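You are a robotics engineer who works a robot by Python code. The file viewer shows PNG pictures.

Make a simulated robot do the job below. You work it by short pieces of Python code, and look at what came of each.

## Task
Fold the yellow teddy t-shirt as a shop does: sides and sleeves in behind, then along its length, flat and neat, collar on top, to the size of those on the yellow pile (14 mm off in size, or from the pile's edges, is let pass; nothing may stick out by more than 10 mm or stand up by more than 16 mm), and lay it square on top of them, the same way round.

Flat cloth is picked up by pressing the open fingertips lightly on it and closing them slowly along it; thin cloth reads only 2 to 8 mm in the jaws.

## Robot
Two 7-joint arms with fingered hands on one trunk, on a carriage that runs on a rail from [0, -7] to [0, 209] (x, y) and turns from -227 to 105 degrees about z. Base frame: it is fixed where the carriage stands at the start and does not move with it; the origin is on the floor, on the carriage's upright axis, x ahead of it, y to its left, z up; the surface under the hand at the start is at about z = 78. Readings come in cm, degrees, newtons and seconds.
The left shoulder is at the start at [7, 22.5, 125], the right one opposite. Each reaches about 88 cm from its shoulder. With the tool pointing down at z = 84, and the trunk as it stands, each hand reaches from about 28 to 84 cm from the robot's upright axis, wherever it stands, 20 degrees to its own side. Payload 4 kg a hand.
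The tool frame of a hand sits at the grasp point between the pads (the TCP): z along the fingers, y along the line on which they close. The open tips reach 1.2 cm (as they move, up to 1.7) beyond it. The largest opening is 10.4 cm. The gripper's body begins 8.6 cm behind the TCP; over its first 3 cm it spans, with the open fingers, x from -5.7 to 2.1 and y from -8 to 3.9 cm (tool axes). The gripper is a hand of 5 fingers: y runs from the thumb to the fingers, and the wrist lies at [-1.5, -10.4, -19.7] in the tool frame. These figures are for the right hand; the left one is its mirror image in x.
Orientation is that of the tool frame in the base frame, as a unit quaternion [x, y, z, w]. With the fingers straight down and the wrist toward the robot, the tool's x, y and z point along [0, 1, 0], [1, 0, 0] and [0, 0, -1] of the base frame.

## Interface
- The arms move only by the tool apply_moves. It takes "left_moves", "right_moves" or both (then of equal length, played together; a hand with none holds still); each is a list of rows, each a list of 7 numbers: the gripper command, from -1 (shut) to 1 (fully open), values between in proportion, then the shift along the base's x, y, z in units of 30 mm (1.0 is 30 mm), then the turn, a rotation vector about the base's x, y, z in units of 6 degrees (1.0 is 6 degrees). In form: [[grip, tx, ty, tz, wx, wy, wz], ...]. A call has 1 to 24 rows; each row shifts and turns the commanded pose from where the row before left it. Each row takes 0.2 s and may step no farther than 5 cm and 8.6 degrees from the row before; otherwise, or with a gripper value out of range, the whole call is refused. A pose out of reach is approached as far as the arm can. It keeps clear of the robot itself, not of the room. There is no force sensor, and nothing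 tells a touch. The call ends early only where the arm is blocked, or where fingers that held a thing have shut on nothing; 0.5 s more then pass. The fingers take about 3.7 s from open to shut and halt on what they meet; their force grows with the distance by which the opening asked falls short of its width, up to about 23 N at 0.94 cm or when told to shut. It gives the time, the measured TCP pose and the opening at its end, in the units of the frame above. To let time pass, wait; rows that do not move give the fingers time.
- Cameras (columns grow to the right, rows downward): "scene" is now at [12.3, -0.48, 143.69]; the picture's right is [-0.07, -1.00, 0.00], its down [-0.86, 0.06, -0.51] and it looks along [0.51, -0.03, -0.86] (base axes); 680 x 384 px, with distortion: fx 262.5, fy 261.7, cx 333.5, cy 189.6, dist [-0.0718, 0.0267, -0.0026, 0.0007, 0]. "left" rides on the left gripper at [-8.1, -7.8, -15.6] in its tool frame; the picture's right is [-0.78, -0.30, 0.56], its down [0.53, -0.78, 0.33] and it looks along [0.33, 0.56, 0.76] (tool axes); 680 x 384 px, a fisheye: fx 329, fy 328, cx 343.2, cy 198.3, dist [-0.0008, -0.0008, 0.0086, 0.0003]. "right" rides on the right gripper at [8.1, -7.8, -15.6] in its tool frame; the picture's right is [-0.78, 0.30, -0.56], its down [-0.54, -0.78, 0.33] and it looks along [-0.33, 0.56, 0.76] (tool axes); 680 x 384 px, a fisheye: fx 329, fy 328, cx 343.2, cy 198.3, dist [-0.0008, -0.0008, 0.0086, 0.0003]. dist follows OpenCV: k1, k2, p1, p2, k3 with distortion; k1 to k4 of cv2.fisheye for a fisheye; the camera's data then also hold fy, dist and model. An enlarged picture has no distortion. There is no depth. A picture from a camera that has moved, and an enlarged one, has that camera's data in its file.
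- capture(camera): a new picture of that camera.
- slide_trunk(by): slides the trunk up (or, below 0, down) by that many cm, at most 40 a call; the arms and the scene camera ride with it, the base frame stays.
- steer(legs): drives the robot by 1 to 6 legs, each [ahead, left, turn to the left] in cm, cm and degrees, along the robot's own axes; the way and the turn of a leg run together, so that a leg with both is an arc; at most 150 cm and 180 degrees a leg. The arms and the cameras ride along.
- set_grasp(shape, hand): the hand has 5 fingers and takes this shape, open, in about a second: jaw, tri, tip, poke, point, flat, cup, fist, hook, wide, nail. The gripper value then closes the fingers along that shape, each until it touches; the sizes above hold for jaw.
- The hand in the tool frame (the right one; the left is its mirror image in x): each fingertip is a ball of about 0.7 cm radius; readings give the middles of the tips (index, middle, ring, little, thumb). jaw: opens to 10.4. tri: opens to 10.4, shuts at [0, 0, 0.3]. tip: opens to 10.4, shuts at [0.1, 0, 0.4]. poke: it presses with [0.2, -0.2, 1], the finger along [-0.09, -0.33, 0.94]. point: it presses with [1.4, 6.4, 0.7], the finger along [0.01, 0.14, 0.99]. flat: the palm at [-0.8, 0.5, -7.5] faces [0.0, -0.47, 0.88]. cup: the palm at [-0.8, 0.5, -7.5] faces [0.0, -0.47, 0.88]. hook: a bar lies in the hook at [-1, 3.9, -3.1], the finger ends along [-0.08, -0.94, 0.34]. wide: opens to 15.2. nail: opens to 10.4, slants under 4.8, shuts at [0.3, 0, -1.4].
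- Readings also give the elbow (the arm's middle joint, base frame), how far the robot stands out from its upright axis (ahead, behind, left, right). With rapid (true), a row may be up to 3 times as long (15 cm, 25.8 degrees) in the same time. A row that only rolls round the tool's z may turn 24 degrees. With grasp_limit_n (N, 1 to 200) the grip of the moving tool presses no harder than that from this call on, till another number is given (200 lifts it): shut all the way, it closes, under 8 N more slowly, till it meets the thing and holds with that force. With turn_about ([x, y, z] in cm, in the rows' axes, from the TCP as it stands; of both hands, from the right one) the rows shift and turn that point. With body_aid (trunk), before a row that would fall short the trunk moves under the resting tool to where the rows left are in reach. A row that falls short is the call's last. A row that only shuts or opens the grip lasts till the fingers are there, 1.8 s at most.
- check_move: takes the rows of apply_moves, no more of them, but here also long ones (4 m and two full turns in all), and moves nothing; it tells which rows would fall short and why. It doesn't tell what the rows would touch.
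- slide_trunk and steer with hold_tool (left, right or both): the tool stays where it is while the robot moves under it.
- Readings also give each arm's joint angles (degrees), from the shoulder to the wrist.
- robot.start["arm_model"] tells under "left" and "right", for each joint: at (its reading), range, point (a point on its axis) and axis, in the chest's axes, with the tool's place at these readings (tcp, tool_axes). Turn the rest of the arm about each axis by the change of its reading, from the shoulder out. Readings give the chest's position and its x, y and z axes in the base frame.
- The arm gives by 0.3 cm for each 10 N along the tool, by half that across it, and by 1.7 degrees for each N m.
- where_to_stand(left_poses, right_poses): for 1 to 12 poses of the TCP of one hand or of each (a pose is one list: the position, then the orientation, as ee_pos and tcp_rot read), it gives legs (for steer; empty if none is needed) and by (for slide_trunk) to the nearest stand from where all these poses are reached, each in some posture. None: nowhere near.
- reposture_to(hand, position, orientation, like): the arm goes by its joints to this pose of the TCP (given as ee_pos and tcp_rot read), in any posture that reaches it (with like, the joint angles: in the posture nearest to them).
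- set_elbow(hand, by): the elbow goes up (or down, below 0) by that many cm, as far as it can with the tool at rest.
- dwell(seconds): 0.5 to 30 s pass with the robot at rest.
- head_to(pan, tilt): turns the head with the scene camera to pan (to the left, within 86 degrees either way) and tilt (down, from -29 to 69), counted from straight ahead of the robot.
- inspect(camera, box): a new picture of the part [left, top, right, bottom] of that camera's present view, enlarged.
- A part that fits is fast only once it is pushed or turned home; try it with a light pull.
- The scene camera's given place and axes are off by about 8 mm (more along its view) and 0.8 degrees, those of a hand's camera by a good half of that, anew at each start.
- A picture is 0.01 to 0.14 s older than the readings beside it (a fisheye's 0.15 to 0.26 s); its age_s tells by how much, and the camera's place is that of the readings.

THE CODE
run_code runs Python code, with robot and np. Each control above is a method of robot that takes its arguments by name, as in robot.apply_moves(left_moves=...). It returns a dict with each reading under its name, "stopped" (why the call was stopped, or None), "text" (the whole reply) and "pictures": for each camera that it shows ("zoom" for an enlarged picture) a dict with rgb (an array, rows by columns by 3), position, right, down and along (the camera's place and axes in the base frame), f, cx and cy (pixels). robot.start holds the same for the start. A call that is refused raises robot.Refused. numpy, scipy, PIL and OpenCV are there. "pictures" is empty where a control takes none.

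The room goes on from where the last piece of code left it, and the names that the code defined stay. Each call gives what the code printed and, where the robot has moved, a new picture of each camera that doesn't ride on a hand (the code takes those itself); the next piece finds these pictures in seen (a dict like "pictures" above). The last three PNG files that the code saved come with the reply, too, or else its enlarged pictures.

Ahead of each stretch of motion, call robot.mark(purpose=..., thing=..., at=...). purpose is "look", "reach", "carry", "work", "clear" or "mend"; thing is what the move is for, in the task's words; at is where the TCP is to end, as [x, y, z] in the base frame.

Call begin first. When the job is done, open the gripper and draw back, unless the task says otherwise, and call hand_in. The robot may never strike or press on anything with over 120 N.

Request:
begin()

```text
The code runs in /workdir/runs/start0.
time_s: 0.0
left_ee_pos: [50.86, 22.11, 110.11]
left_tcp_rot: [0.707, 0.707, 0.0, 0.0]
left_opening: 10.38
left_shape: jaw
left_fingertips: [[-0.55, 5.84, 0.33], [1.06, 5.88, 0.38], [2.71, 6.06, 0.02], [4.32, 5.74, -1.82], [-0.11, -5.9, 0.21]]
left_joint angles: [60.2, 52.7, -44.6, 125.6, 53.5, -97.8, 54.7]
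left_elbow: [26.6, 48.7, 115.4]
right_ee_pos: [45.7, -14.96, 100.26]
right_tcp_rot: [0.708, 0.706, -0.001, -0.001]
right_opening: 10.38
right_shape: jaw
right_fingertips: [[0.54, 5.78, 0.3], [-1.09, 5.86, 0.4], [-2.83, 5.88, 0.03], [-4.3, 5.74, -1.94], [0.05, -5.88, 0.23]]
right_joint angles: [34.4, 34.8, -38.7, 134.3, 25.9, -107.1, 53.4]
right_elbow: [24.5, -40.9, 102.3]
trunk travel left (down, up): [-74.5, 19.5]
robot x, y, heading: [-0.02, 0.31, 0.2]
stands out: [58.0, 23.0, 231.0, 49.0]
chest position: [0.0, -0.0, 125.02]
chest axes: [[1.0, 0.0, 0.0], [0.0, 1.0, 0.0], [0.0, 0.0, 1.0]]
head pan, tilt: [-3.8, 59.1]
at 0 s; pictures: scene
```

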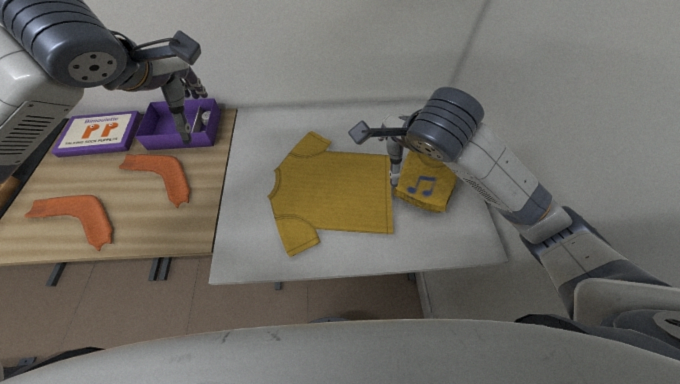

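```python
print(robot.start.keys())
for k,v in robot.start.items():
    if k not in('pictures','text'): print(k, v)
p=robot.start['pictures']['scene']
print({k:v for k,v in p.items() if k!='rgb'})
from PIL import Image
r=robot.inspect(camera='scene', box=[250,100,480,280])
z=r['pictures']['zoom']; print(z['rgb'].shape,{k:v for k,v in z.items() if k!='rgb'})
Image.fromarray(z['rgb']).save('z0.png')
L=robot.capture(camera='left'); R=robot.capture(camera='right')
print(L['text'])
Image.fromarray(L['pictures']['left']['rgb']).save('l0.png')
Image.fromarray(R['pictures']['right']['rgb']).save('r0.png')
```

```text
dict_keys(['stopped', 'text', 'time_s', 'left_ee_pos', 'left_tcp_rot', 'left_opening', 'left_shape', 'left_fingertips', 'left_joint angles', 'left_elbow', 'right_ee_pos', 'right_tcp_rot', 'right_opening', 'right_shape', 'right_fingertips', 'right_joint angles', 'right_elbow', 'trunk travel left (down, up)', 'robot x, y, heading', 'stands out', 'chest position', 'chest axes', 'head pan, tilt', 'pictures', 'arm_model'])
stopped None
time_s 0.0
left_ee_pos [50.86, 22.11, 110.11]
left_tcp_rot [0.707, 0.707, 0.0, 0.0]
left_opening 10.38
left_shape jaw
left_fingertips [[-0.55, 5.84, 0.33], [1.06, 5.88, 0.38], [2.71, 6.06, 0.02], [4.32, 5.74, -1.82], [-0.11, -5.9, 0.21]]
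left_joint angles [60.2, 52.7, -44.6, 125.6, 53.5, -97.8, 54.7]
left_elbow [26.6, 48.7, 115.4]
right_ee_pos [45.7, -14.96, 100.26]
right_tcp_rot [0.708, 0.706, -0.001, -0.001]
right_opening 10.38
right_shape jaw
right_fingertips [[0.54, 5.78, 0.3], [-1.09, 5.86, 0.4], [-2.83, 5.88, 0.03], [-4.3, 5.74, -1.94], [0.05, -5.88, 0.23]]
right_joint angles [34.4, 34.8, -38.7, 134.3, 25.9, -107.1, 53.4]
right_elbow [24.5, -40.9, 102.3]
trunk travel left (down, up) [-74.5, 19.5]
robot x, y, heading [-0.02, 0.31, 0.2]
stands out [58.0, 23.0, 231.0, 49.0]
chest position [0.0, -0.0, 125.02]
chest axes [[1.0, 0.0, 0.0], [0.0, 1.0, 0.0], [0.0, 0.0, 1.0]]
head pan, tilt [-3.8, 59.1]
arm_model {'left': {'at': [60.17, 52.67, -44.56, 125.61, 53.5, -97.79, 54.75], 'range': [[-66.0, 170.0], [-23.0, 147.0], [-147.0, 147.0], [2.0, 144.0], [-164.0, 164.0], [-115.0, 115.0], [-172.0, 172.0]], 'point': [[7.0, 15.5, 0.0], [7.0, 22.5, 0.0], [12.36, 30.61, -3.08], [26.56, 48.68, -9.57], [32.24, 41.19, -5.03], [40.4, 23.59, 4.81], [43.72, 23.6, 0.42]], 'axis': [[0.0, -1.0, 0.0], [0.4975, 0.0, 0.8675], [-0.5261, -0.7951, 0.3017], [0.1425, -0.4321, -0.8905], [-0.3753, 0.8089, -0.4526], [-0.6515, -0.5775, -0.4919], [-0.6023, -0.0005, 0.7983]], 'slides': [False, False, False, False, False, False, False], 'tcp': [50.86, 22.1, -14.91], 'tool_axes': [[-0.0006, 1.0, 0.0001], [1.0, 0.0006, 0.0006], [0.0006, 0.0001, -1.0]]}, 'right': {'at': [34.43, 34.82, -38.75, 134.31, 25.94, -107.1, 53.36], 'range': [[-66.0, 170.0], [-23.0, 147.0], [-147.0, 147.0], [2.0, 144.0], [-164.0, 164.0], [-115.0, 115.0], [-172.0, 172.0]], 'point': [[7.0, -15.5, 0.0], [7.0, -22.5, 0.0], [11.73, -28.33, -6.91], [24.47, -40.89, -22.73], [29.19, -33.14, -17.58], [35.3, -16.46, -5.01], [38.6, -16.46, -9.41]], 'axis': [[0.0, -1.0, 0.0], [-0.8248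, 0.0, -0.5654], [0.4642, -0.571, -0.6771], [0.2645, -0.6403, 0.7212], [0.2806, 0.7665, 0.5777], [0.6414, -0.5975, 0.4813], [0.6, -0.0004, -0.8]], 'slides': [False, False, False, False, False, False, False], 'tcp': [45.7, -14.96, -24.76], 'tool_axes': [[0.001, 1.0, 0.0002], [1.0, -0.001, -0.0023], [-0.0023, 0.0002, -1.0]]}}
{'position': array([ 12.3 ,  -0.48, 143.69]), 'right': array([-0.0659, -0.9978,  0.    ]), 'down': array([-0.8558,  0.0565, -0.5142]), 'along': array([ 0.5131, -0.0339, -0.8577]), 'f': 262.5, 'cx': 333.5, 'cy': 189.6, 'fy': 261.7, 'dist': array([-0.0718,  0.0267, -0.0026,  0.0007,  0.    ]), 'model': 'radial', 'age_s': 0.042}
(385, 680, 3) {'position': array([ 12.3 ,  -0.48, 143.69]), 'right': array([-0.0659, -0.9978,  0.    ]), 'down': array([-0.8558,  0.0565, -0.5142]), 'along': array([ 0.5131, -0.0339, -0.8577]), 'f': 544.9, 'cx': 271.7, 'cy': 190.3, 'age_s': 0.042}
taken
at 0 s; pictures: z0.png, l0.png, r0.png
```

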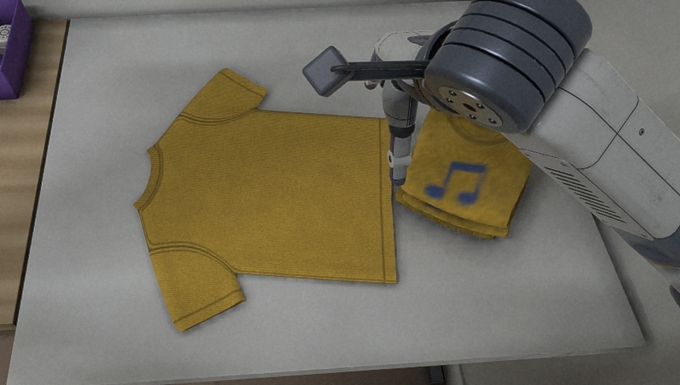

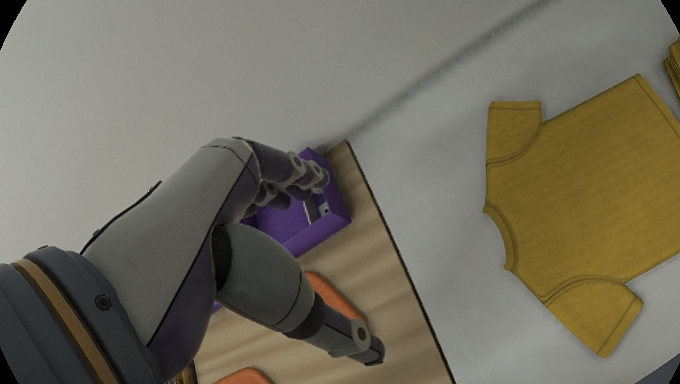

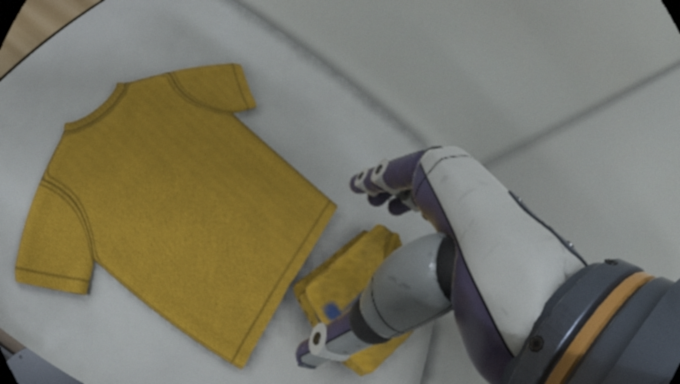

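```python
import cv2
from scipy.spatial.transform import Rotation as Rot
def camR(p): return np.array([p['right'],p['down'],p['along']],float)
def ray(p,u,v):
    f=p['f']; fy=p.get('fy',f)
    K=np.array([[f,0,p['cx']],[0,fy,p['cy']],[0,0,1.]])
    pt=np.array([[[u,v]]],float)
    if 'dist' in p and p['dist'] is not None:
        if p.get('model')=='radial': n=cv2.undistortPointsIter(pt,K,np.array(p['dist'],float),None,None,(3,100,1e-9))[0,0]
        else: n=cv2.fisheye.undistortPoints(pt,K,np.array(p['dist'],float))[0,0]
    else: n=np.array([(u-p['cx'])/f,(v-p['cy'])/fy])
    d=camR(p).T@np.array([n[0],n[1],1.]); return d/np.linalg.norm(d)
def onz(p,u,v,z):
    d=ray(p,u,v); o=np.array(p['position'],float); return o+d*(z-o[2])/d[2]
def proj(p,P):
    P=np.asarray(P,float).reshape(-1,3)
    c=(P-np.array(p['position']))@camR(p).T
    f=p['f']; fy=p.get('fy',f)
    if 'dist' in p and p['dist'] is not None:
        D=p['dist']
        if p.get('model')=='radial':
            x=c[:,0]/c[:,2];y=c[:,1]/c[:,2];r2=x*x+y*y
            k=1+D[0]*r2+D[1]*r2**2+D[4]*r2**3
            xd=x*k+2*D[2]*x*y+D[3]*(r2+2*x*x); yd=y*k+D[2]*(r2+2*y*y)+2*D[3]*x*y
        else:
            r=np.hypot(c[:,0],c[:,1]);th=np.arctan2(r,c[:,2])
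            td=th*(1+D[0]*th**2+D[1]*th**4+D[2]*th**6+D[3]*th**8)
            xd=td*c[:,0]/np.maximum(r,1e-9); yd=td*c[:,1]/np.maximum(r,1e-9)
    else: xd=c[:,0]/c[:,2];yd=c[:,1]/c[:,2]
    return np.c_[f*xd+p['cx'],fy*yd+p['cy']]
def tri(obs):
    A=np.zeros((3,3));b=np.zeros(3);ds=[]
    for p,u,v in obs:
        d=ray(p,u,v);o=np.array(p['position']);M=np.eye(3)-np.outer(d,d);A+=M;b+=M@o;ds.append((M,o))
    X=np.linalg.solve(A,b);return X,[float(np.linalg.norm(M@(X-o))) for M,o in ds]
def ortho(p,z,x0=25,x1=75,y0=-35,y1=30,s=15,grid=True,step=5):
    # image: up=+x, left=+y
    H=int((x1-x0)*s);W=int((y1-y0)*s)
    xs=x1-(np.arange(H)+.5)/s; ys=y1-(np.arange(W)+.5)/s
    X,Y=np.meshgrid(xs,ys,indexing='ij')
    uv=proj(p,np.c_[X.ravel(),Y.ravel(),np.full(X.size,z)]).astype(np.float32)
    im=cv2.remap(np.ascontiguousarray(p['rgb']),uv[:,0].reshape(H,W),uv[:,1].reshape(H,W),cv2.INTER_CUBIC)
    if grid:
        ov=im.copy()
        for x in range(int(np.ceil(x0/step))*step,int(x1)+1,step):
            r=int(round((x1-x)*s)); cv2.line(ov,(0,r),(W,r),(0,255,255),1)
        for y in range(int(np.ceil(y0/step))*step,int(y1)+1,step):
            c=int(round((y1-y)*s)); cv2.line(ov,(c,0),(c,H),(0,255,255),1)
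        im=cv2.addWeighted(ov,.3,im,.7,0)
        for x in range(int(np.ceil(x0/step))*step,int(x1)+1,step):
            cv2.putText(im,str(x),(2,int((x1-x)*s)-2),0,.4,(255,0,0),1)
        for y in range(int(np.ceil(y0/step))*step,int(y1)+1,step):
            cv2.putText(im,str(y),(int((y1-y)*s)+2,12),0,.4,(255,0,0),1)
    return im
def save(im,n): Image.fromarray(im).save(n)
def zoom(cam,box):
    return robot.inspect(camera=cam,box=box)['pictures']['zoom']
S0=z; L0=L['pictures']['left']; R0=R['pictures']['right']
print({k:v for k,v in L0.items() if k!='rgb'});print({k:v for k,v in R0.items() if k!='rgb'})
zp=zoom('scene',[380,140,480,220]); save(zp['rgb'],'a.png'); print(zp['rgb'].shape)
zr=zoom('right',[270,210,430,384]); save(zr['rgb'],'b.png')
save(ortho(S0,78),'c.png')
```

```text
{'position': array([ 43.04,  13.91, 125.69]), 'right': array([-0.2965, -0.7762, -0.5564]), 'down': array([-0.7769,  0.5348, -0.3321]), 'along': array([ 0.5554,  0.3338, -0.7616]), 'f': 329.0, 'cx': 343.2, 'cy': 198.3, 'fy': 328.0, 'dist': array([-0.0008, -0.0008,  0.0086,  0.0003]), 'model': 'fisheye', 'age_s': 0.228}
{'position': array([ 38.06,  -6.88, 115.91]), 'right': array([ 0.2966, -0.7767,  0.5558]), 'down': array([-0.779 , -0.5334, -0.3297]), 'along': array([ 0.5525, -0.3351, -0.7632]), 'f': 329.0, 'cx': 343.2, 'cy': 198.3, 'fy': 328.0, 'dist': array([-0.0008, -0.0008,  0.0086,  0.0003]), 'model': 'fisheye', 'age_s': 0.219}
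(385, 680, 3)
at 0 s; pictures: a.png, b.png, c.png
```

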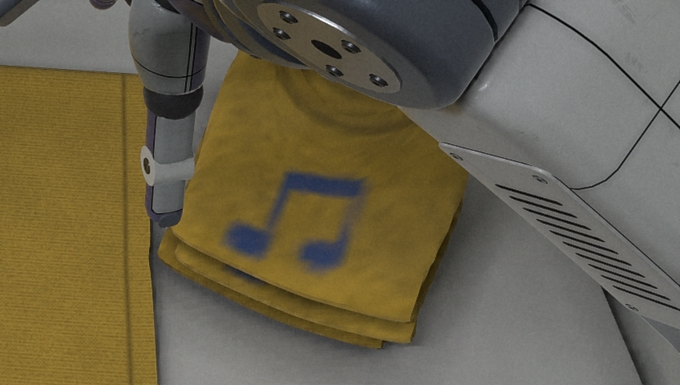

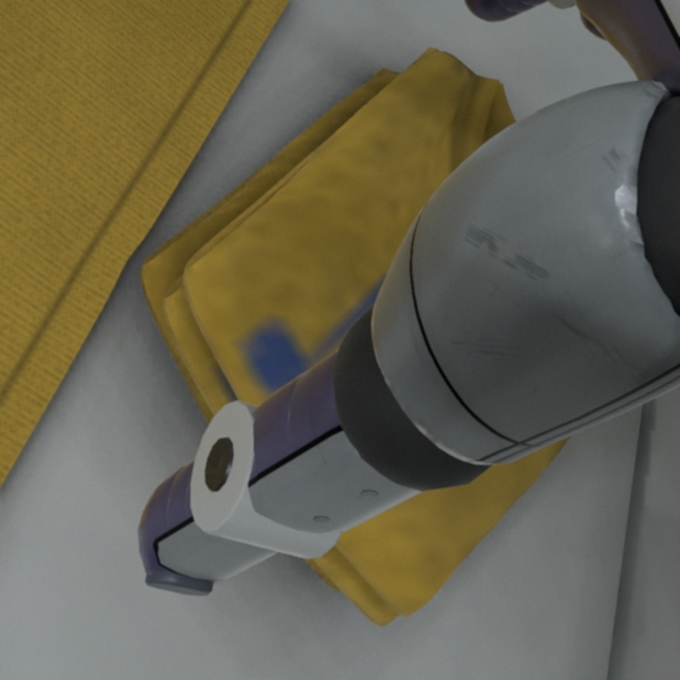

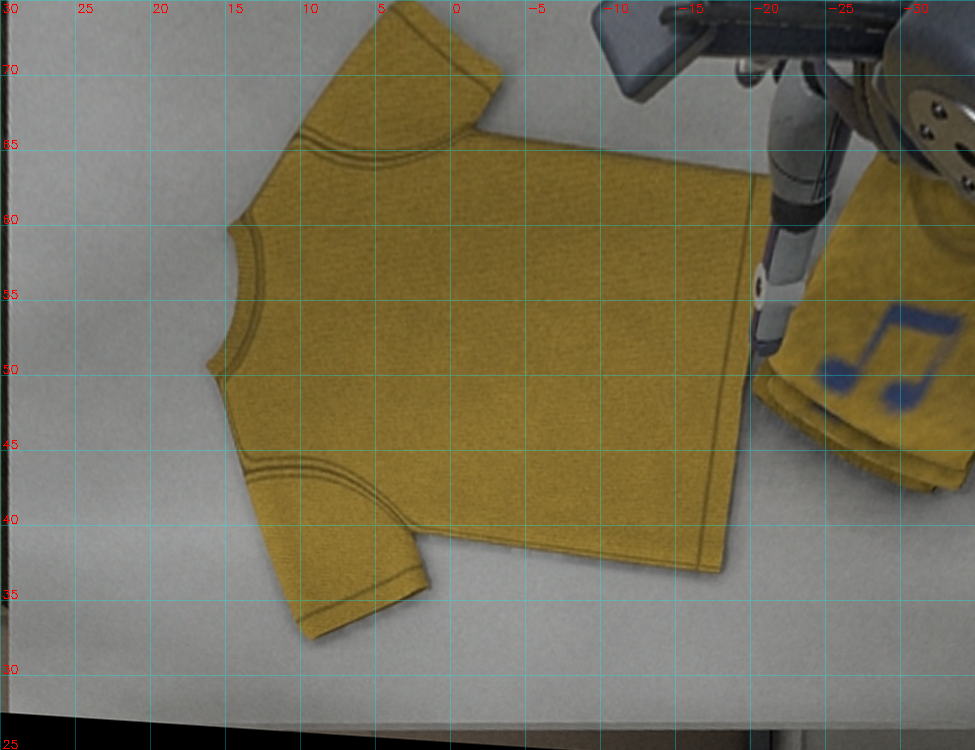

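```python
ZL=zoom('left',[440,30,680,380]); ZR=zoom('right',[0,40,430,384])
print(ZL['rgb'].shape,ZR['rgb'].shape)
save(ortho(S0,78,25,80,-45,25,12),'a.png')
save(ortho(L0,78,25,80,-45,25,12),'b.png')
save(ortho(R0,78,25,80,-45,25,12),'c.png')
```

```text
(680, 680, 3) (680, 680, 3)
at 0 s; pictures: a.png, b.png, c.png
```

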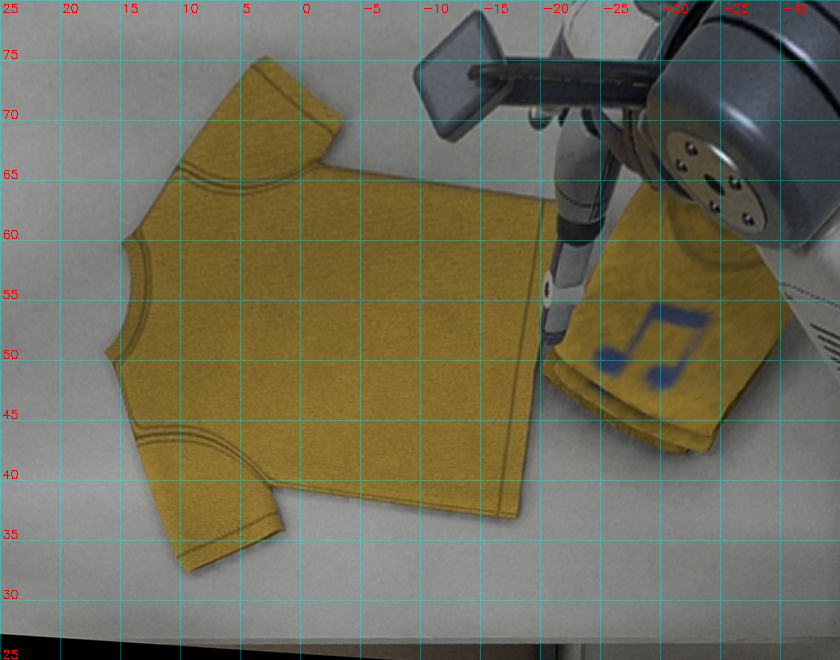

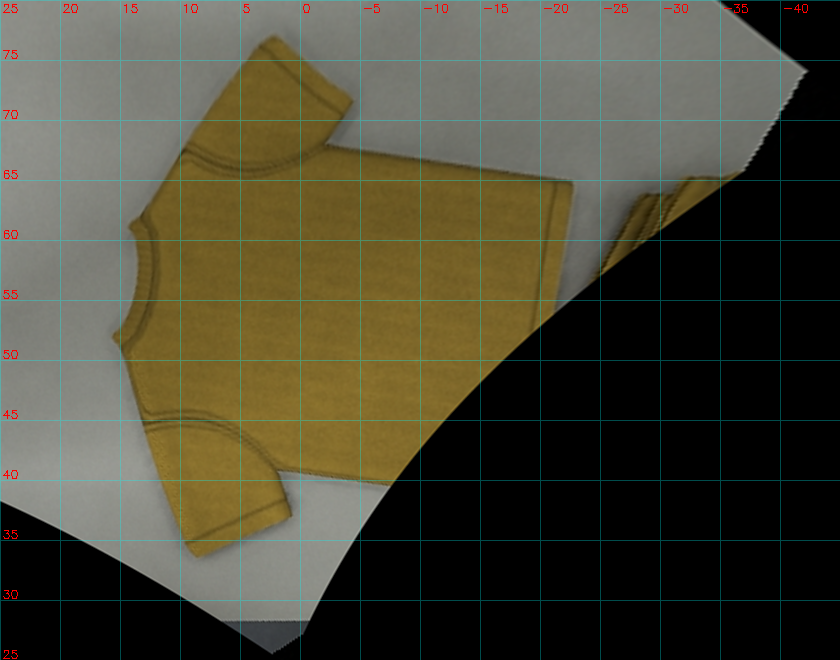

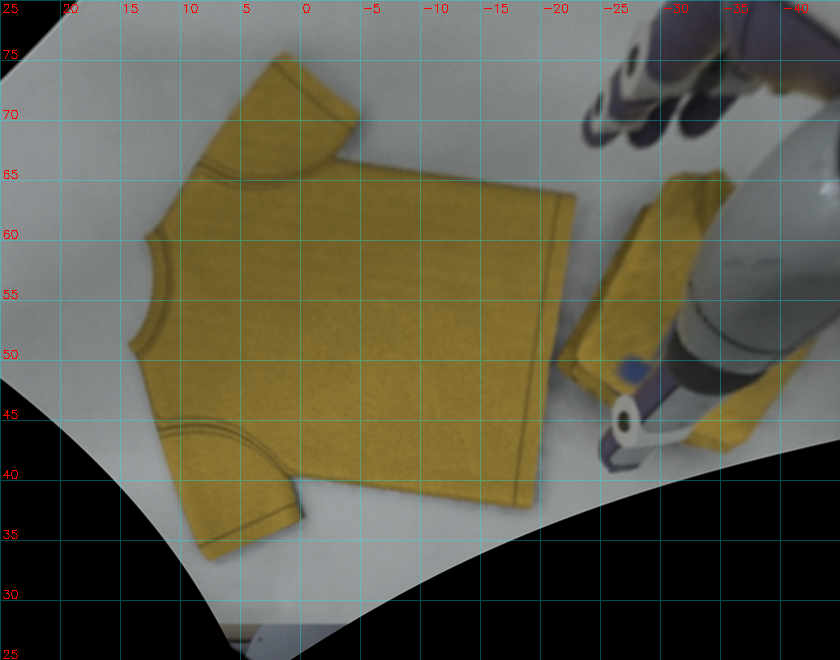

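```python
print({k:v for k,v in ZL.items() if k!='rgb'})
def zoom_at(cam,base,P,half=30):
    uv=proj(base,P)[0]
    l,t,r,b=uv[0]-half*1.6,uv[1]-half*0.9,uv[0]+half*1.6,uv[1]+half*0.9
    box=[int(max(0,l)),int(max(0,t)),int(min(680,r)),int(min(384,b))]
    return zoom(cam,box)
SC0=robot.start['pictures']['scene']
a=zoom_at('scene',SC0,[38,4,78],35); b=zoom_at('right',R0,[39,-17,78],35); c=zoom_at('left',L0,[56,14,78],40)
save(a['rgb'],'a.png');save(b['rgb'],'b.png');save(c['rgb'],'c.png')
```

```text
{'position': array([ 43.04,  13.91, 125.69]), 'right': array([-0.2965, -0.7762, -0.5564]), 'down': array([-0.7769,  0.5348, -0.3321]), 'along': array([ 0.5554,  0.3338, -0.7616]), 'f': 158.5, 'cx': 339.9, 'cy': 339.9, 'age_s': 0.228}
at 0 s; pictures: a.png, b.png, c.png
```

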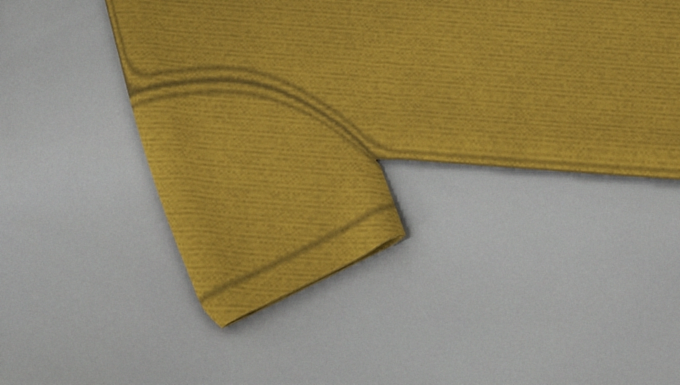

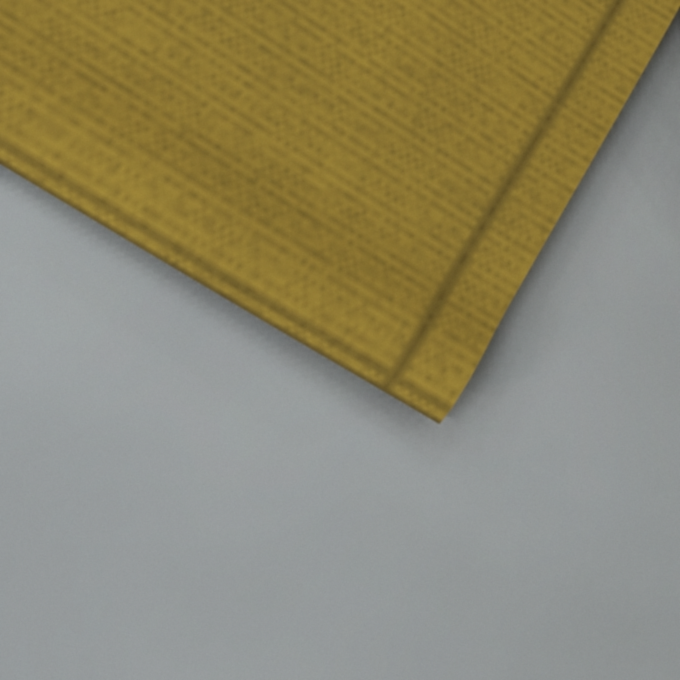

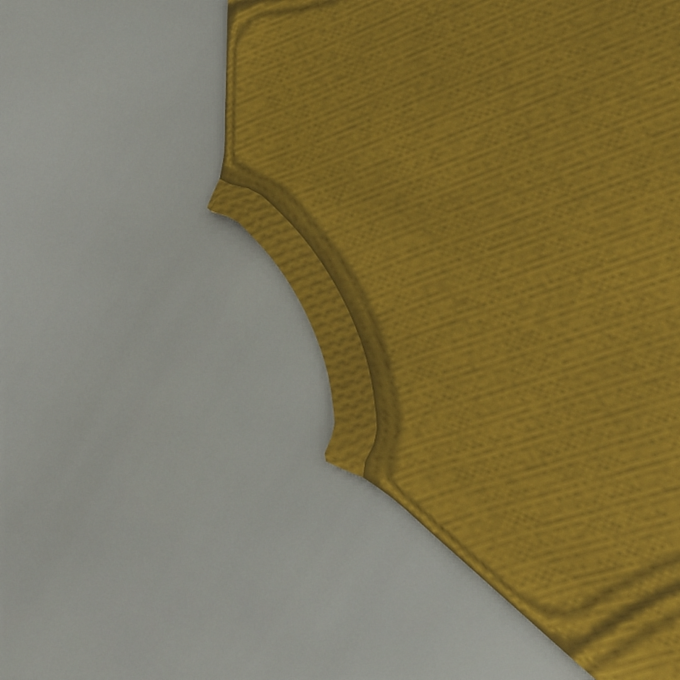

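```python
print({k:v for k,v in b.items() if k!='rgb'})
def corner_views(cam,base,pts,half=22):
    out={}
    for n,P in pts.items():
        uv=proj(base,[P[0],P[1],78.3])[0]
        if not(8<uv[0]<672 and 8<uv[1]<376): continue
        out[n]=zoom_at(cam,base,[P[0],P[1],78.3],half)
    return out
pts=dict(nsT=(32.5,9.3),nsB=(35.8,1.3),nA=(39.6,2.5),nH=(37,-18.1),fH=(63.5,-22),fA=(66.3,-1.6),fsB=(70,-3.5),fsT=(75.3,2.8),fC=(59.8,14.8),nC=(50.7,16.2))
off={'scene':(0,0),'left':(1.5,-0.8),'right':(0.6,-1.5)}
V={}
for cam,base in(('scene',SC0),('left',L0),('right',R0)):
    pp={n:(P[0]+off[cam][0],P[1]+off[cam][1]) for n,P in pts.items()}
    V[cam]=corner_views(cam,base,pp)
    tiles=[]
    for n in pts:
        if n in V[cam]:
            P=pp[n]; im=ortho(V[cam][n],78.3,P[0]-2,P[0]+2,P[1]-2,P[1]+2,50,grid=False)
            im=cv2.resize(im,(200,200))
        else: im=np.zeros((200,200,3),np.uint8)
        im=im.copy()
        for k in range(0,200,50): cv2.line(im,(k,0),(k,6),(255,0,0),1);cv2.line(im,(0,k),(6,k),(255,0,0),1)
        cv2.putText(im,n,(10,20),0,.5,(255,0,0),1); tiles.append(im)
    save(np.vstack([np.hstack(tiles[:5]),np.hstack(tiles[5:])]),cam+'_c.png')
```

```text
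{'position': array([ 38.06,  -6.88, 115.91]), 'right': array([ 0.2966, -0.7767,  0.5558]), 'down': array([-0.779 , -0.5334, -0.3297]), 'along': array([ 0.5525, -0.3351, -0.7632]), 'f': 1477.7, 'cx': 961.8, 'cy': -460.3, 'age_s': 0.219}
at 0 s; pictures: scene_c.png, left_c.png, right_c.png
```

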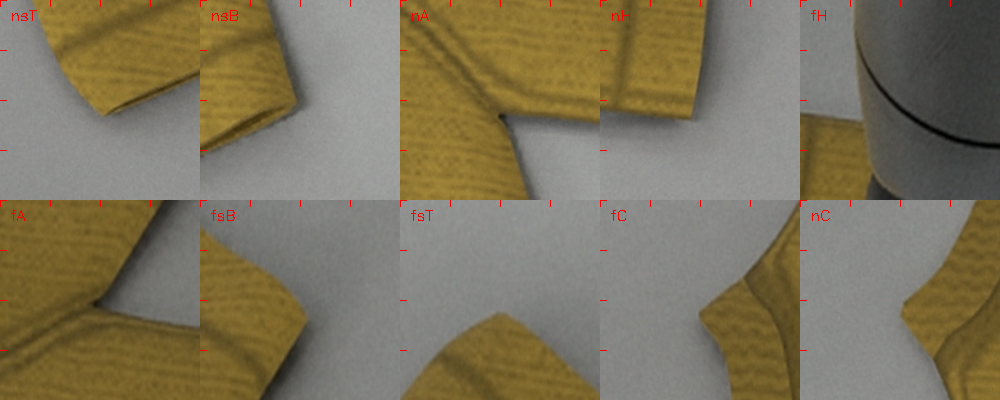

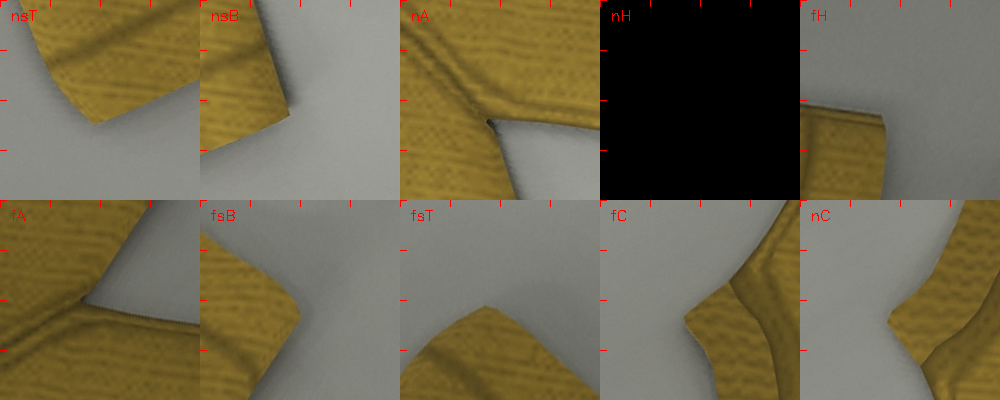

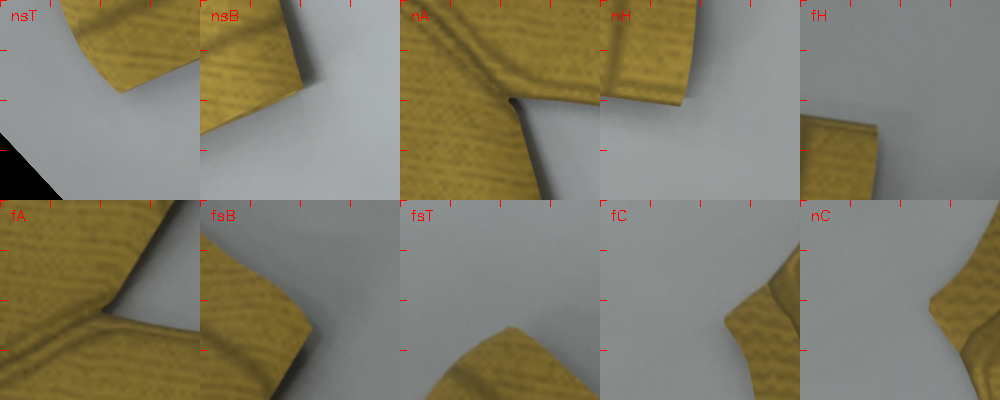

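```python
from scipy.optimize import least_squares
px={'scene':dict(nsT=(105,116),nsB=(97,103),nA=(102,117),nH=(92,119),fA=(97,103),fsB=(107,120),fsT=(102,113),fC=(99,115),nC=(101,114)),
'left':dict(nsT=(96,125),nsB=(90,115),nA=(88,121),fH=(82,116),fA=(83,101),fsB=(101,116),fsT=(86,106),fC=(84,118),nC=(87,120)),
'right':dict(nsT=(121,93),nsB=(103,88),nA=(111,99),nH=(81,106),fH=(77,126),fA=(104,110),fsB=(113,128),fsT=(112,126),fC=(124,121),nC=(130,108))}
OBS=[]
def addobs(cam,p,name,Pw):
    R=camR(p); U,_,Vt=np.linalg.svd(R); 
    d=R@(np.array(Pw)-p['position']); OBS.append((cam,np.array(p['position'],float),R,name,d/np.linalg.norm(d)))
for cam,base in(('scene',SC0),('left',L0),('right',R0)):
    for n,(u,v) in px[cam].items():
        P=(pts[n][0]+off[cam][0]-(v-100)/50,pts[n][1]+off[cam][1]-(u-100)/50,78.3)
        addobs(cam,base,n,P)
CAMS=['scene','left','right']
def BA(zprior=None,verbose=True,flat=None):
    names=sorted({o[3] for o in OBS})
    x0=np.zeros(18+3*len(names)+1); x0[-1]=78.4
    for i,n in enumerate(names):
        o=[o for o in OBS if o[3]==n][0]; d=o[2].T@o[4]; x0[18+3*i:21+3*i]=o[1]+d*(78.3-o[1][2])/d[2]
    flat=flat or [n for n in names if n in pts]
    def res(x):
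        r=[]
        for cam,pos,R,n,d in OBS:
            k=CAMS.index(cam); c=x[6*k:6*k+6]; P=x[18+3*names.index(n):21+3*names.index(n)]
            q=Rot.from_rotvec(c[3:]).apply(R@(P-pos)-c[:3]); q/=np.linalg.norm(q)
            r+=list((q-d)/0.001)
        for k,s in enumerate((1,.55,.55)):
            r+=list(x[6*k:6*k+3]/(np.array([.45,.45,.7])*s))+list(x[6*k+3:6*k+6]/(np.radians(.5)*s))
        for n in flat: r.append((x[18+3*names.index(n)+2]-x[-1])/0.12)
        r.append((x[-1]-(zprior[0] if zprior else 78.4))/(zprior[1] if zprior else 1.0))
        return np.array(r)
    s=least_squares(res,x0); x=s.x
    cov=np.linalg.inv(s.jac.T@s.jac); sd=np.sqrt(np.diag(cov))
    CAL={c:x[6*k:6*k+6] for k,c in enumerate(CAMS)}
    PT={n:x[18+3*i:21+3*i] for i,n in enumerate(names)}
    if verbose:
        print('cost',s.cost,'z',x[-1],sd[-1])
        for c in CAMS: print(c,CAL[c][:3].round(2),np.degrees(CAL[c][3:]).round(2))
        for i,n in enumerate(names): print(n,PT[n].round(2),sd[18+3*i:21+3*i].round(2))
    return CAL,PT
CAL,PT=BA()
def fix(p,cam):
    c=CAL[cam]; R=camR(p); q=dict(p); q['position']=np.array(p['position'])+R.T@c[:3]
    R2=Rot.from_rotvec(c[3:]).as_matrix()@R; q['right'],q['down'],q['along']=R2; return q
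```

```text
cost 8.121192178792777 z 77.01245201473378 0.5901619082179078
scene [ 0.49 -0.09 -0.12] [-0.34 -0.3   0.07]
left [0.17 0.14 0.08] [ 0.02 -0.09 -0.2 ]
right [ 0.01 -0.29 -0.4 ] [-0.15  0.21 -0.12]
fA [68.06 -2.5  76.99] [0.47 0.24 0.6 ]
fC [61.09 14.28 76.98] [0.4  0.26 0.6 ]
fH [ 64.77 -23.26  77.  ] [0.45 0.41 0.6 ]
fsB [71.45 -4.71 77.1 ] [0.51 0.26 0.6 ]
fsT [77.13  1.93 77.02] [0.58 0.25 0.6 ]
nA [40.35  1.63 76.92] [0.24 0.21 0.59]
nC [51.8  15.66 76.93] [0.31 0.26 0.6 ]
nH [ 37.52 -19.28  77.05] [0.24 0.35 0.6 ]
nsB [36.61  0.48 77.1 ] [0.24 0.21 0.59]
nsT [33.03  8.5  77.01] [0.24 0.22 0.59]
at 0 s; pictures: none, as the robot has not moved
```

```python
zs=fix(zp,'scene'); zrr=fix(zr,'right')
for n,a_,b_ in (('top nl',(173,232),(184,272)),('top nr',(412,322),(408,614)),('mid nr',(411,342),(384,625)),('bot nl',(158,253),(142,267)),('note',(247,241),(275,355))):
    X,e=tri([(zs,*a_),(zrr,*b_)]); print(n,X.round(2),np.round(e,2))
for zz in (80,81,82):
    print(zz,[onz(zrr,*uv,zz).round(1) for uv in((184,272),(408,614),(432,48))])
print(robot.check_move.__doc__)
print([m for m in dir(robot) if not m.startswith('_')])
```

```text
top nl [ 49.34 -21.34  81.45] [0.02 0.02]
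top nr [ 42.53 -33.82  81.45] [0.04 0.04]
mid nr [ 42.13 -34.34  79.61] [0.03 0.03]
bot nl [ 49.89 -21.18  78.05] [0.02 0.02]
note [ 48.09 -25.36  82.07] [0.03 0.03]
80 [array([ 49.8, -22. ,  80. ]), array([ 42.7, -35. ,  80. ]), array([ 64.1, -29.3,  80. ])]
81 [array([ 49.5, -21.6,  81. ]), array([ 42.6, -34.2,  81. ]), array([ 63.4, -28.7,  81. ])]
82 [array([ 49.2, -21.1,  82. ]), array([ 42.5, -33.4,  82. ]), array([ 62.7, -28.1,  82. ])]
None
['Refused', 'start']
at 0 s; pictures: none, as the robot has not moved
```

```python
RD=Rot.from_matrix(np.array([[0,1,0],[1,0,0],[0,0,-1.]]))
def ori(yaw,tilt=0,roll=0):
    # tilt>0: fingers point ahead (along closing dir, away from wrist); roll about closing dir
    return Rot.from_euler('z',yaw,degrees=True)*Rot.from_euler('y',-tilt,degrees=True)*Rot.from_euler('x',roll,degrees=True)*RD
def g_of(o): return float(np.clip(o/10.4*2-1,-1,1))
CMD={h:[np.array(robot.start[h+'_ee_pos'],float),Rot.from_quat(robot.start[h+'_tcp_rot']),10.4] for h in('left','right')}
LAST=robot.start
def rows_for(h,path,cur=None):
    p,r,o=cur or CMD[h]; rows=[]
    for (p2,r2,o2) in path:
        d=(np.array(p2)-p)/3; w=np.degrees((r2*r.inv()).as_rotvec())/6
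        rows.append([g_of(o2),*map(float,d),*map(float,w)]); p,r=np.array(p2,float),r2
    return rows
def interp(a,b,n,ease=True,gl=True):
    out=[]
    for i in range(1,n+1):
        t=i/n; s=(1-np.cos(np.pi*t))/2*0.6+0.4*t if ease else t
        rv=(b[1]*a[1].inv()).as_rotvec()
        out.append((np.array(a[0])*(1-s)+np.array(b[0])*s,Rot.from_rotvec(rv*s)*a[1],b[2] if not gl else a[2]*(1-t)+b[2]*t))
    return out
def status(r):
    print('t',r['time_s'],'stopped',r['stopped'])
    for h in('left','right'):
        e=np.degrees((Rot.from_quat(r[h+'_tcp_rot'])*CMD[h][1].inv()).as_rotvec())
        ft=r[h+'_fingertips']
        print(h,r[h+'_ee_pos'],'err',(np.array(r[h+'_ee_pos'])-CMD[h][0]).round(2),e.round(1),'open',r[h+'_opening'],'elbow',r[h+'_elbow'])
        print('    tips',ft,'z',[round(float((Rot.from_quat(r[h+'_tcp_rot']).apply(f)+r[h+'_ee_pos'])[2]),2) for f in ft])
def go(left=None,right=None,show=True,**kw):
    global LAST
    n=len(left or right)
    for i in range(0,n,24):
        a={}
        if left: a['left_moves']=rows_for('left',left[i:i+24])
        if right: a['right_moves']=rows_for('right',right[i:i+24])
        r=robot.apply_moves(**a,**kw); LAST=r
        if left: e=left[i:i+24][-1]; CMD['left']=[np.array(e[0],float),e[1],e[2]]
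        if right: e=right[i:i+24][-1]; CMD['right']=[np.array(e[0],float),e[1],e[2]]
        if r['stopped']: print('STOPPED',r['text']); break
    if show: status(r)
    return r
def chk(left=None,right=None):
    a={}
    if left: a['left_moves']=rows_for('left',left)
    if right: a['right_moves']=rows_for('right',right)
    try: r=robot.check_move(**a); print(r['text']); return r
    except robot.Refused as e: print('refused',e)
O=(PT['nH']+PT['fH'])[:2]/2; C0=(PT['nC']+PT['fC'])[:2]/2
U=(C0-O)/np.linalg.norm(C0-O); Vv=np.array([U[1],-U[0]]); YAW=np.degrees(np.arctan2(Vv[1],Vv[0]))
def W(s,t,z): return np.array([*(O+U*s+Vv*t),z])
def ST(P): d=np.array(P[:2])-O; return np.array([d@U,d@Vv])
print(YAW,{n:ST(P).round(1).tolist() for n,P in PT.items()})
Lp=[(W(25.5,-19,85),ori(YAW),3.4),(W(25.5,-19,78),ori(YAW),3.4),(W(25.5,-7,89),ori(YAW,-15),0),(W(25.5,4,80),ori(YAW,-35),0),(W(25.5,8,85),ori(YAW,-35),2)]
Rp=[(W(2,-11,85),ori(YAW),3.4),(W(2,-11,78),ori(YAW),3.4),(W(2,-7,82),ori(YAW,-15),0),(W(2,-4,80),ori(YAW,-35),0),(W(2,0,85),ori(YAW,-35),2)]
chk(Lp,Rp)
Lp+=[(W(25.5,19,85),ori(YAW),3.4),(W(25.5,19,78),ori(YAW),3.4),(W(25.5,7,89),ori(YAW,15),0),(W(25.5,-4,80),ori(YAW,35),0)]
Rp+=[(W(2,11,85),ori(YAW),3.4),(W(2,11,78),ori(YAW),3.4),(W(2,7,82),ori(YAW,15),0),(W(2,4,80),ori(YAW,35),0)]
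chk(Lp,Rp)
```

```text
-8.317912876707203 {'fA': [21.0, 14.0], 'fC': [36.6, 4.7], 'fH': [0.0, 13.8], 'fsB': [19.3, 17.7], 'fsT': [26.7, 22.4], 'nA': [21.1, -14.0], 'nC': [36.6, -4.7], 'nH': [-0.0, -13.8], 'nsB': [19.4, -17.5], 'nsT': [26.8, -22.2]}
every row is in reach
left fingertips at the last pose, as now bent (base frame): [[67.2, 1.5, 81.4], [67.5, 3.2, 81.3], [68.0, 4.8, 81.6], [69.1, 6.2, 83.3], [57.9, 3.5, 88.2]]
right fingertips at the last pose, as now bent (base frame): [[56.1, -19.3, 81.4], [55.8, -21.0, 81.3], [55.8, -22.7, 81.6], [56.5, -24.4, 83.3], [46.5, -18.6, 88.2]]
every row is in reach
left fingertips at the last pose, as now bent (base frame): [[55.7, 3.2, 83.1], [56.0, 4.9, 83.1], [56.1, 6.5, 83.4], [55.0, 8.3, 84.8], [46.2, 5.2, 76.5]]
right fingertips at the last pose, as now bent (base frame): [[60.3, -20.0, 83.1], [60.2, -21.7, 83.1], [59.8, -23.3, 83.4], [58.3, -24.6, 84.8], [50.7, -19.2, 76.5]]
at 0 s; pictures: scene
```

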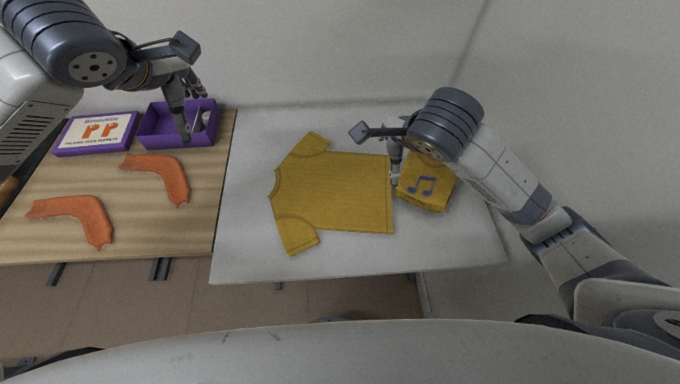

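```python
Lh=(W(25.8,-18.7,83.5),ori(YAW),3.4); Rh=(W(2.4,-10.9,83.5),ori(YAW),3.4)
robot.mark(purpose='reach',thing='near sleeve and hem corner of the yellow t-shirt',at=W(25.8,-18.7,78.5).tolist())
r=go(interp(CMD['left'],Lh,14),interp(CMD['right'],Rh,14))
print(r['text'])
def cap(cam): return robot.capture(camera=cam)['pictures'][cam]
L1=cap('left');R1=cap('right');SC1=cap('scene')
save(L1['rgb'],'a.png');save(R1['rgb'],'b.png')
zp1=zoom('scene',[380,130,490,225]); save(zp1['rgb'],'c.png')
```

```text
STOPPED time_s: 3.5
left_ee_pos: [41.48, 12.3, 92.89]
left_tcp_rot: [0.738, 0.675, 0.0, -0.001]
left_opening: 3.09
left_shape: jaw
left_fingertips: [[-0.58, 1.7, 0.17], [1.11, 2.42, 0.26], [2.7, 3.15, 0.02], [4.23, 3.37, -1.21], [-0.23, -0.58, -0.19]]
left_joint angles: [38.5, 44.5, -64.0, 136.3, 20.6, -92.2, 68.3]
left_elbow: [23.6, 45.1, 105.7]
right_ee_pos: [42.59, -16.15, 89.45]
right_tcp_rot: [0.737, 0.676, -0.001, -0.004]
right_opening: 3.54
right_shape: jaw
right_fingertips: [[0.62, 2.14, 0.28], [-1.12, 2.64, 0.3], [-2.65, 3.15, -0.05], [-4.28, 3.38, -1.16], [0.07, -1.28, -0.01]]
right_joint angles: [14.9, 37.4, -41.3, 132.6, 8.7, -93.5, 56.9]
right_elbow: [15.6, -42.1, 98.61]
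left joints allow a turn about the tool's z of: [250.0, -30.0]
right joints allow a turn about the tool's z of: [30.0, -260.0]
trunk travel left (down, up): [-74.5, 19.5]
robot x, y, heading: [-0.01, 0.33, 0.2]
stands out: [49.0, 23.0, 231.0, 50.0]
chest position: [0.02, -0.07, 125.07]
chest axes: [[1.0, 0.0006, -0.0001], [-0.0006, 1.0, 0.0008], [0.0001, -0.0008, 1.0]]
head pan, tilt: [-3.8, 59.1]
stopped in row 11 (right hand): the arm was blocked; the commanded pose is now the measured one
t 3.5 stopped stopped in row 11 (right hand): the arm was blocked; the commanded pose is now the measured one
left [41.48, 12.3, 92.89] err [5.1  5.34 9.39] [0.1 0.1 3.2] open 3.09 elbow [23.6, 45.1, 105.7]
    tips [[-0.58, 1.7, 0.17], [1.11, 2.42, 0.26], [2.7, 3.15, 0.02], [4.23, 3.37, -1.21], [-0.23, -0.58, -0.19]] z [92.72, 92.63, 92.87, 94.1, 93.08]
right [42.59, -16.15, 89.45] err [1.88 1.17 5.95] [0.3 0.4 3.4] open 3.54 elbow [15.6, -42.1, 98.61]
    tips [[0.62, 2.14, 0.28], [-1.12, 2.64, 0.3], [-2.65, 3.15, -0.05], [-4.28, 3.38, -1.16], [0.07, -1.28, -0.01]] z [89.16, 89.13, 89.47, 90.57, 89.47]
time_s: 3.5
left_ee_pos: [41.48, 12.3, 92.89]
left_tcp_rot: [0.738, 0.675, 0.0, -0.001]
left_opening: 3.09
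left_shape: jaw
left_fingertips: [[-0.58, 1.7, 0.17], [1.11, 2.42, 0.26], [2.7, 3.15, 0.02], [4.23, 3.37, -1.21], [-0.23, -0.58, -0.19]]
left_joint angles: [38.5, 44.5, -64.0, 136.3, 20.6, -92.2, 68.3]
left_elbow: [23.6, 45.1, 105.7]
right_ee_pos: [42.59, -16.15, 89.45]
right_tcp_rot: [0.737, 0.676, -0.001, -0.004]
right_opening: 3.54
right_shape: jaw
right_fingertips: [[0.62, 2.14, 0.28], [-1.12, 2.64, 0.3], [-2.65, 3.15, -0.05], [-4.28, 3.38, -1.16], [0.07, -1.28, -0.01]]
right_joint angles: [14.9, 37.4, -41.3, 132.6, 8.7, -93.5, 56.9]
right_elbow: [15.6, -42.1, 98.61]
left joints allow a turn about the tool's z of: [250.0, -30.0]
right joints allow a turn about the tool's z of: [30.0, -260.0]
trunk travel left (down, up): [-74.5, 19.5]
robot x, y, heading: [-0.01, 0.33, 0.2]
stands out: [49.0, 23.0, 231.0, 50.0]
chest position: [0.02, -0.07, 125.07]
chest axes: [[1.0, 0.0006, -0.0001], [-0.0006, 1.0, 0.0008], [0.0001, -0.0008, 1.0]]
head pan, tilt: [-3.8, 59.1]
stopped in row 11 (right hand): the arm was blocked; the commanded pose is now the measured one
at 4 s; pictures: scene, a.png, b.png, c.png
```

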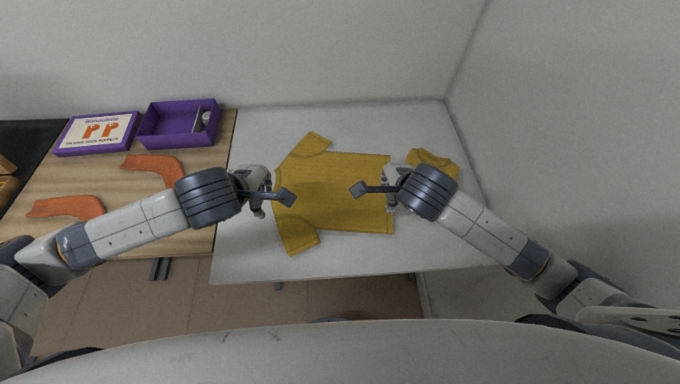

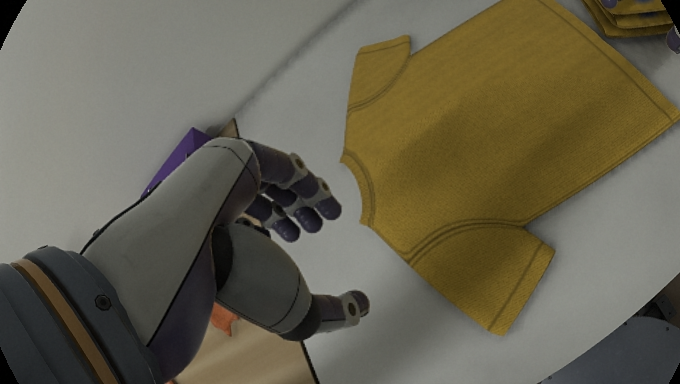

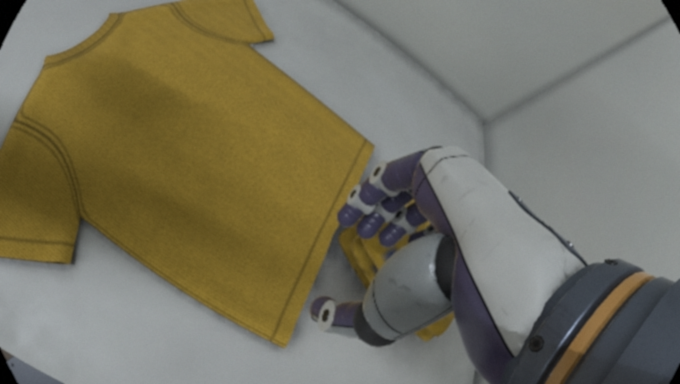

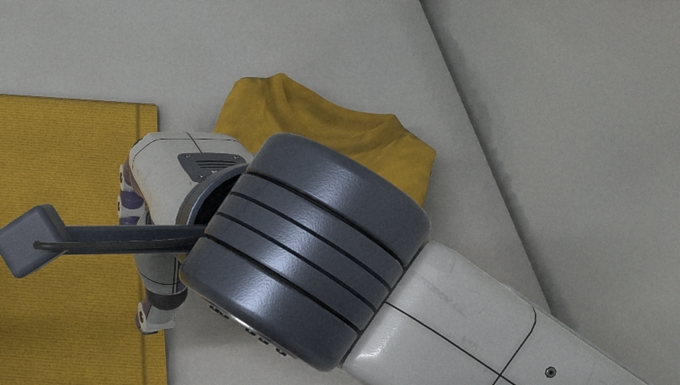

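```python
def sync(r):
    for h in('left','right'): CMD[h][0]=np.array(r[h+'_ee_pos'],float); CMD[h][1]=Rot.from_quat(r[h+'_tcp_rot'])
sync(r)
s1=fix(SC1,'scene'); r1=fix(R1,'right'); s0=fix(SC0,'scene')
print('table corners',[onz(s1,*uv,76.7).round(1) for uv in((445,99),(470,155),(509,262),(209,284),(238,109))])
print('wall corner r',onz(r1,486,121,76.7).round(1))
print('floor/wall',[onz(s1,*uv,0).round(1) for uv in((431,318),(422,275))])
a=zoom('scene',[400,150,680,384]); save(a['rgb'],'a.png')
b=zoom('scene',[380,0,680,200]); save(b['rgb'],'b.png')
save(ortho(s1,76.7,10,100,-70,40,8),'c.png')
```

```text
table corners [array([ 91.4, -50. ,  76.7]), array([ 63.5, -50.3,  76.7]), array([ 27.5, -48.8,  76.7]), array([27.2, 28.9, 76.7]), array([90.5, 29.3, 76.7])]
wall corner r [ 93.3 -50.7  76.7]
floor/wall [array([ 20.2, -51.5,   0. ]), array([ 42. , -51.8,   0. ])]
at 4 s; pictures: a.png, b.png, c.png
```

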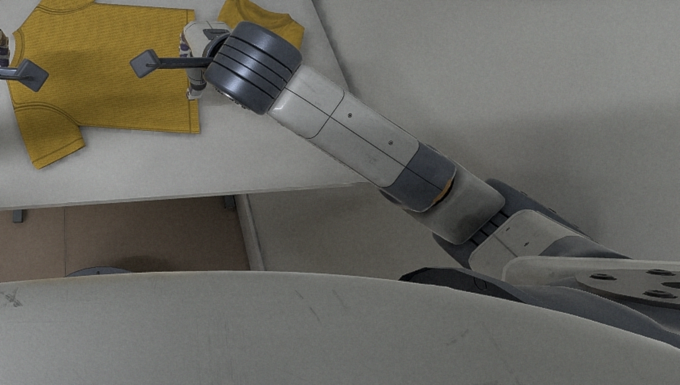

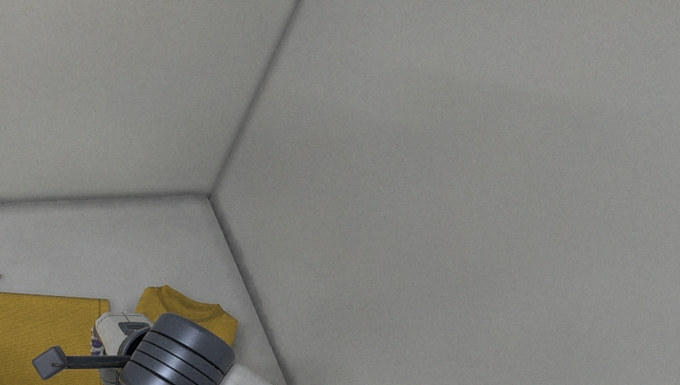

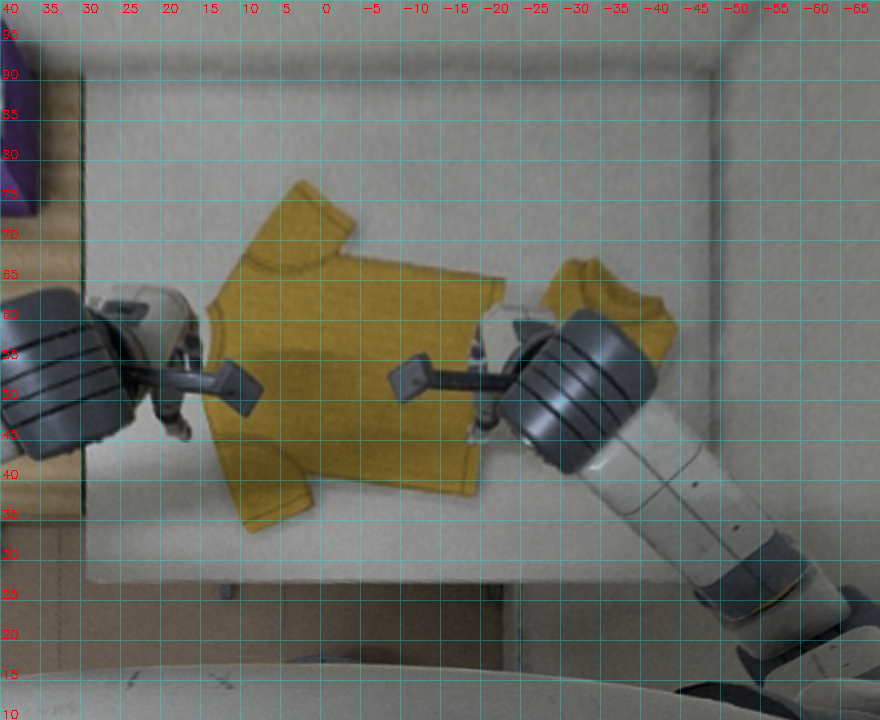

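```python
def tiles_for(cam,base,names,zc,half=30,fn=None):
    fb=fix(base,cam); tiles=[]; info={}
    for n in names:
        P=PT[n]; uv=proj(fb,[P[0],P[1],zc])[0]
        if 5<uv[0]<675 and 5<uv[1]<379:
            zz=fix(zoom_at(cam,fb,[P[0],P[1],zc],half),cam)
            im=cv2.resize(ortho(zz,zc,P[0]-2,P[0]+2,P[1]-2,P[1]+2,50,grid=False),(200,200)); info[n]=np.array([P[0],P[1],zc])
        else: im=np.zeros((200,200,3),np.uint8)
        im=im.copy()
        for k in range(0,200,50): cv2.line(im,(k,0),(k,6),(255,0,0),1);cv2.line(im,(0,k),(6,k),(255,0,0),1)
        cv2.putText(im,n,(10,20),0,.5,(255,0,0),1); tiles.append(im)
    while len(tiles)%5: tiles.append(np.zeros((200,200,3),np.uint8))
    save(np.vstack([np.hstack(tiles[i:i+5]) for i in range(0,len(tiles),5)]),fn or cam+'_c.png')
    return (cam,base,fb,info)
def add_tiles(T,pix):
    cam,base,fb,info=T
    for n,(u,v) in pix.items():
        P=info[n]+np.array([-(v-100)/50,-(u-100)/50,0])
        d=camR(fb)@(P-fb['position']); OBS.append((cam,np.array(base['position'],float),camR(base),n,d/np.linalg.norm(d)))
TL=tiles_for('left',L1,list(pts),77.0); TR=tiles_for('right',R1,list(pts),77.0)
# pile from the two scene views
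a=ortho(fix(zp,'scene'),81.5,38,70,-46,-16,22,step=2); b=ortho(fix(zp1,'scene'),81.5,38,70,-46,-16,22,step=2)
save(np.hstack([a,b]),'p.png')
```

```text
at 4 s; pictures: left_c.png, right_c.png, p.png
```

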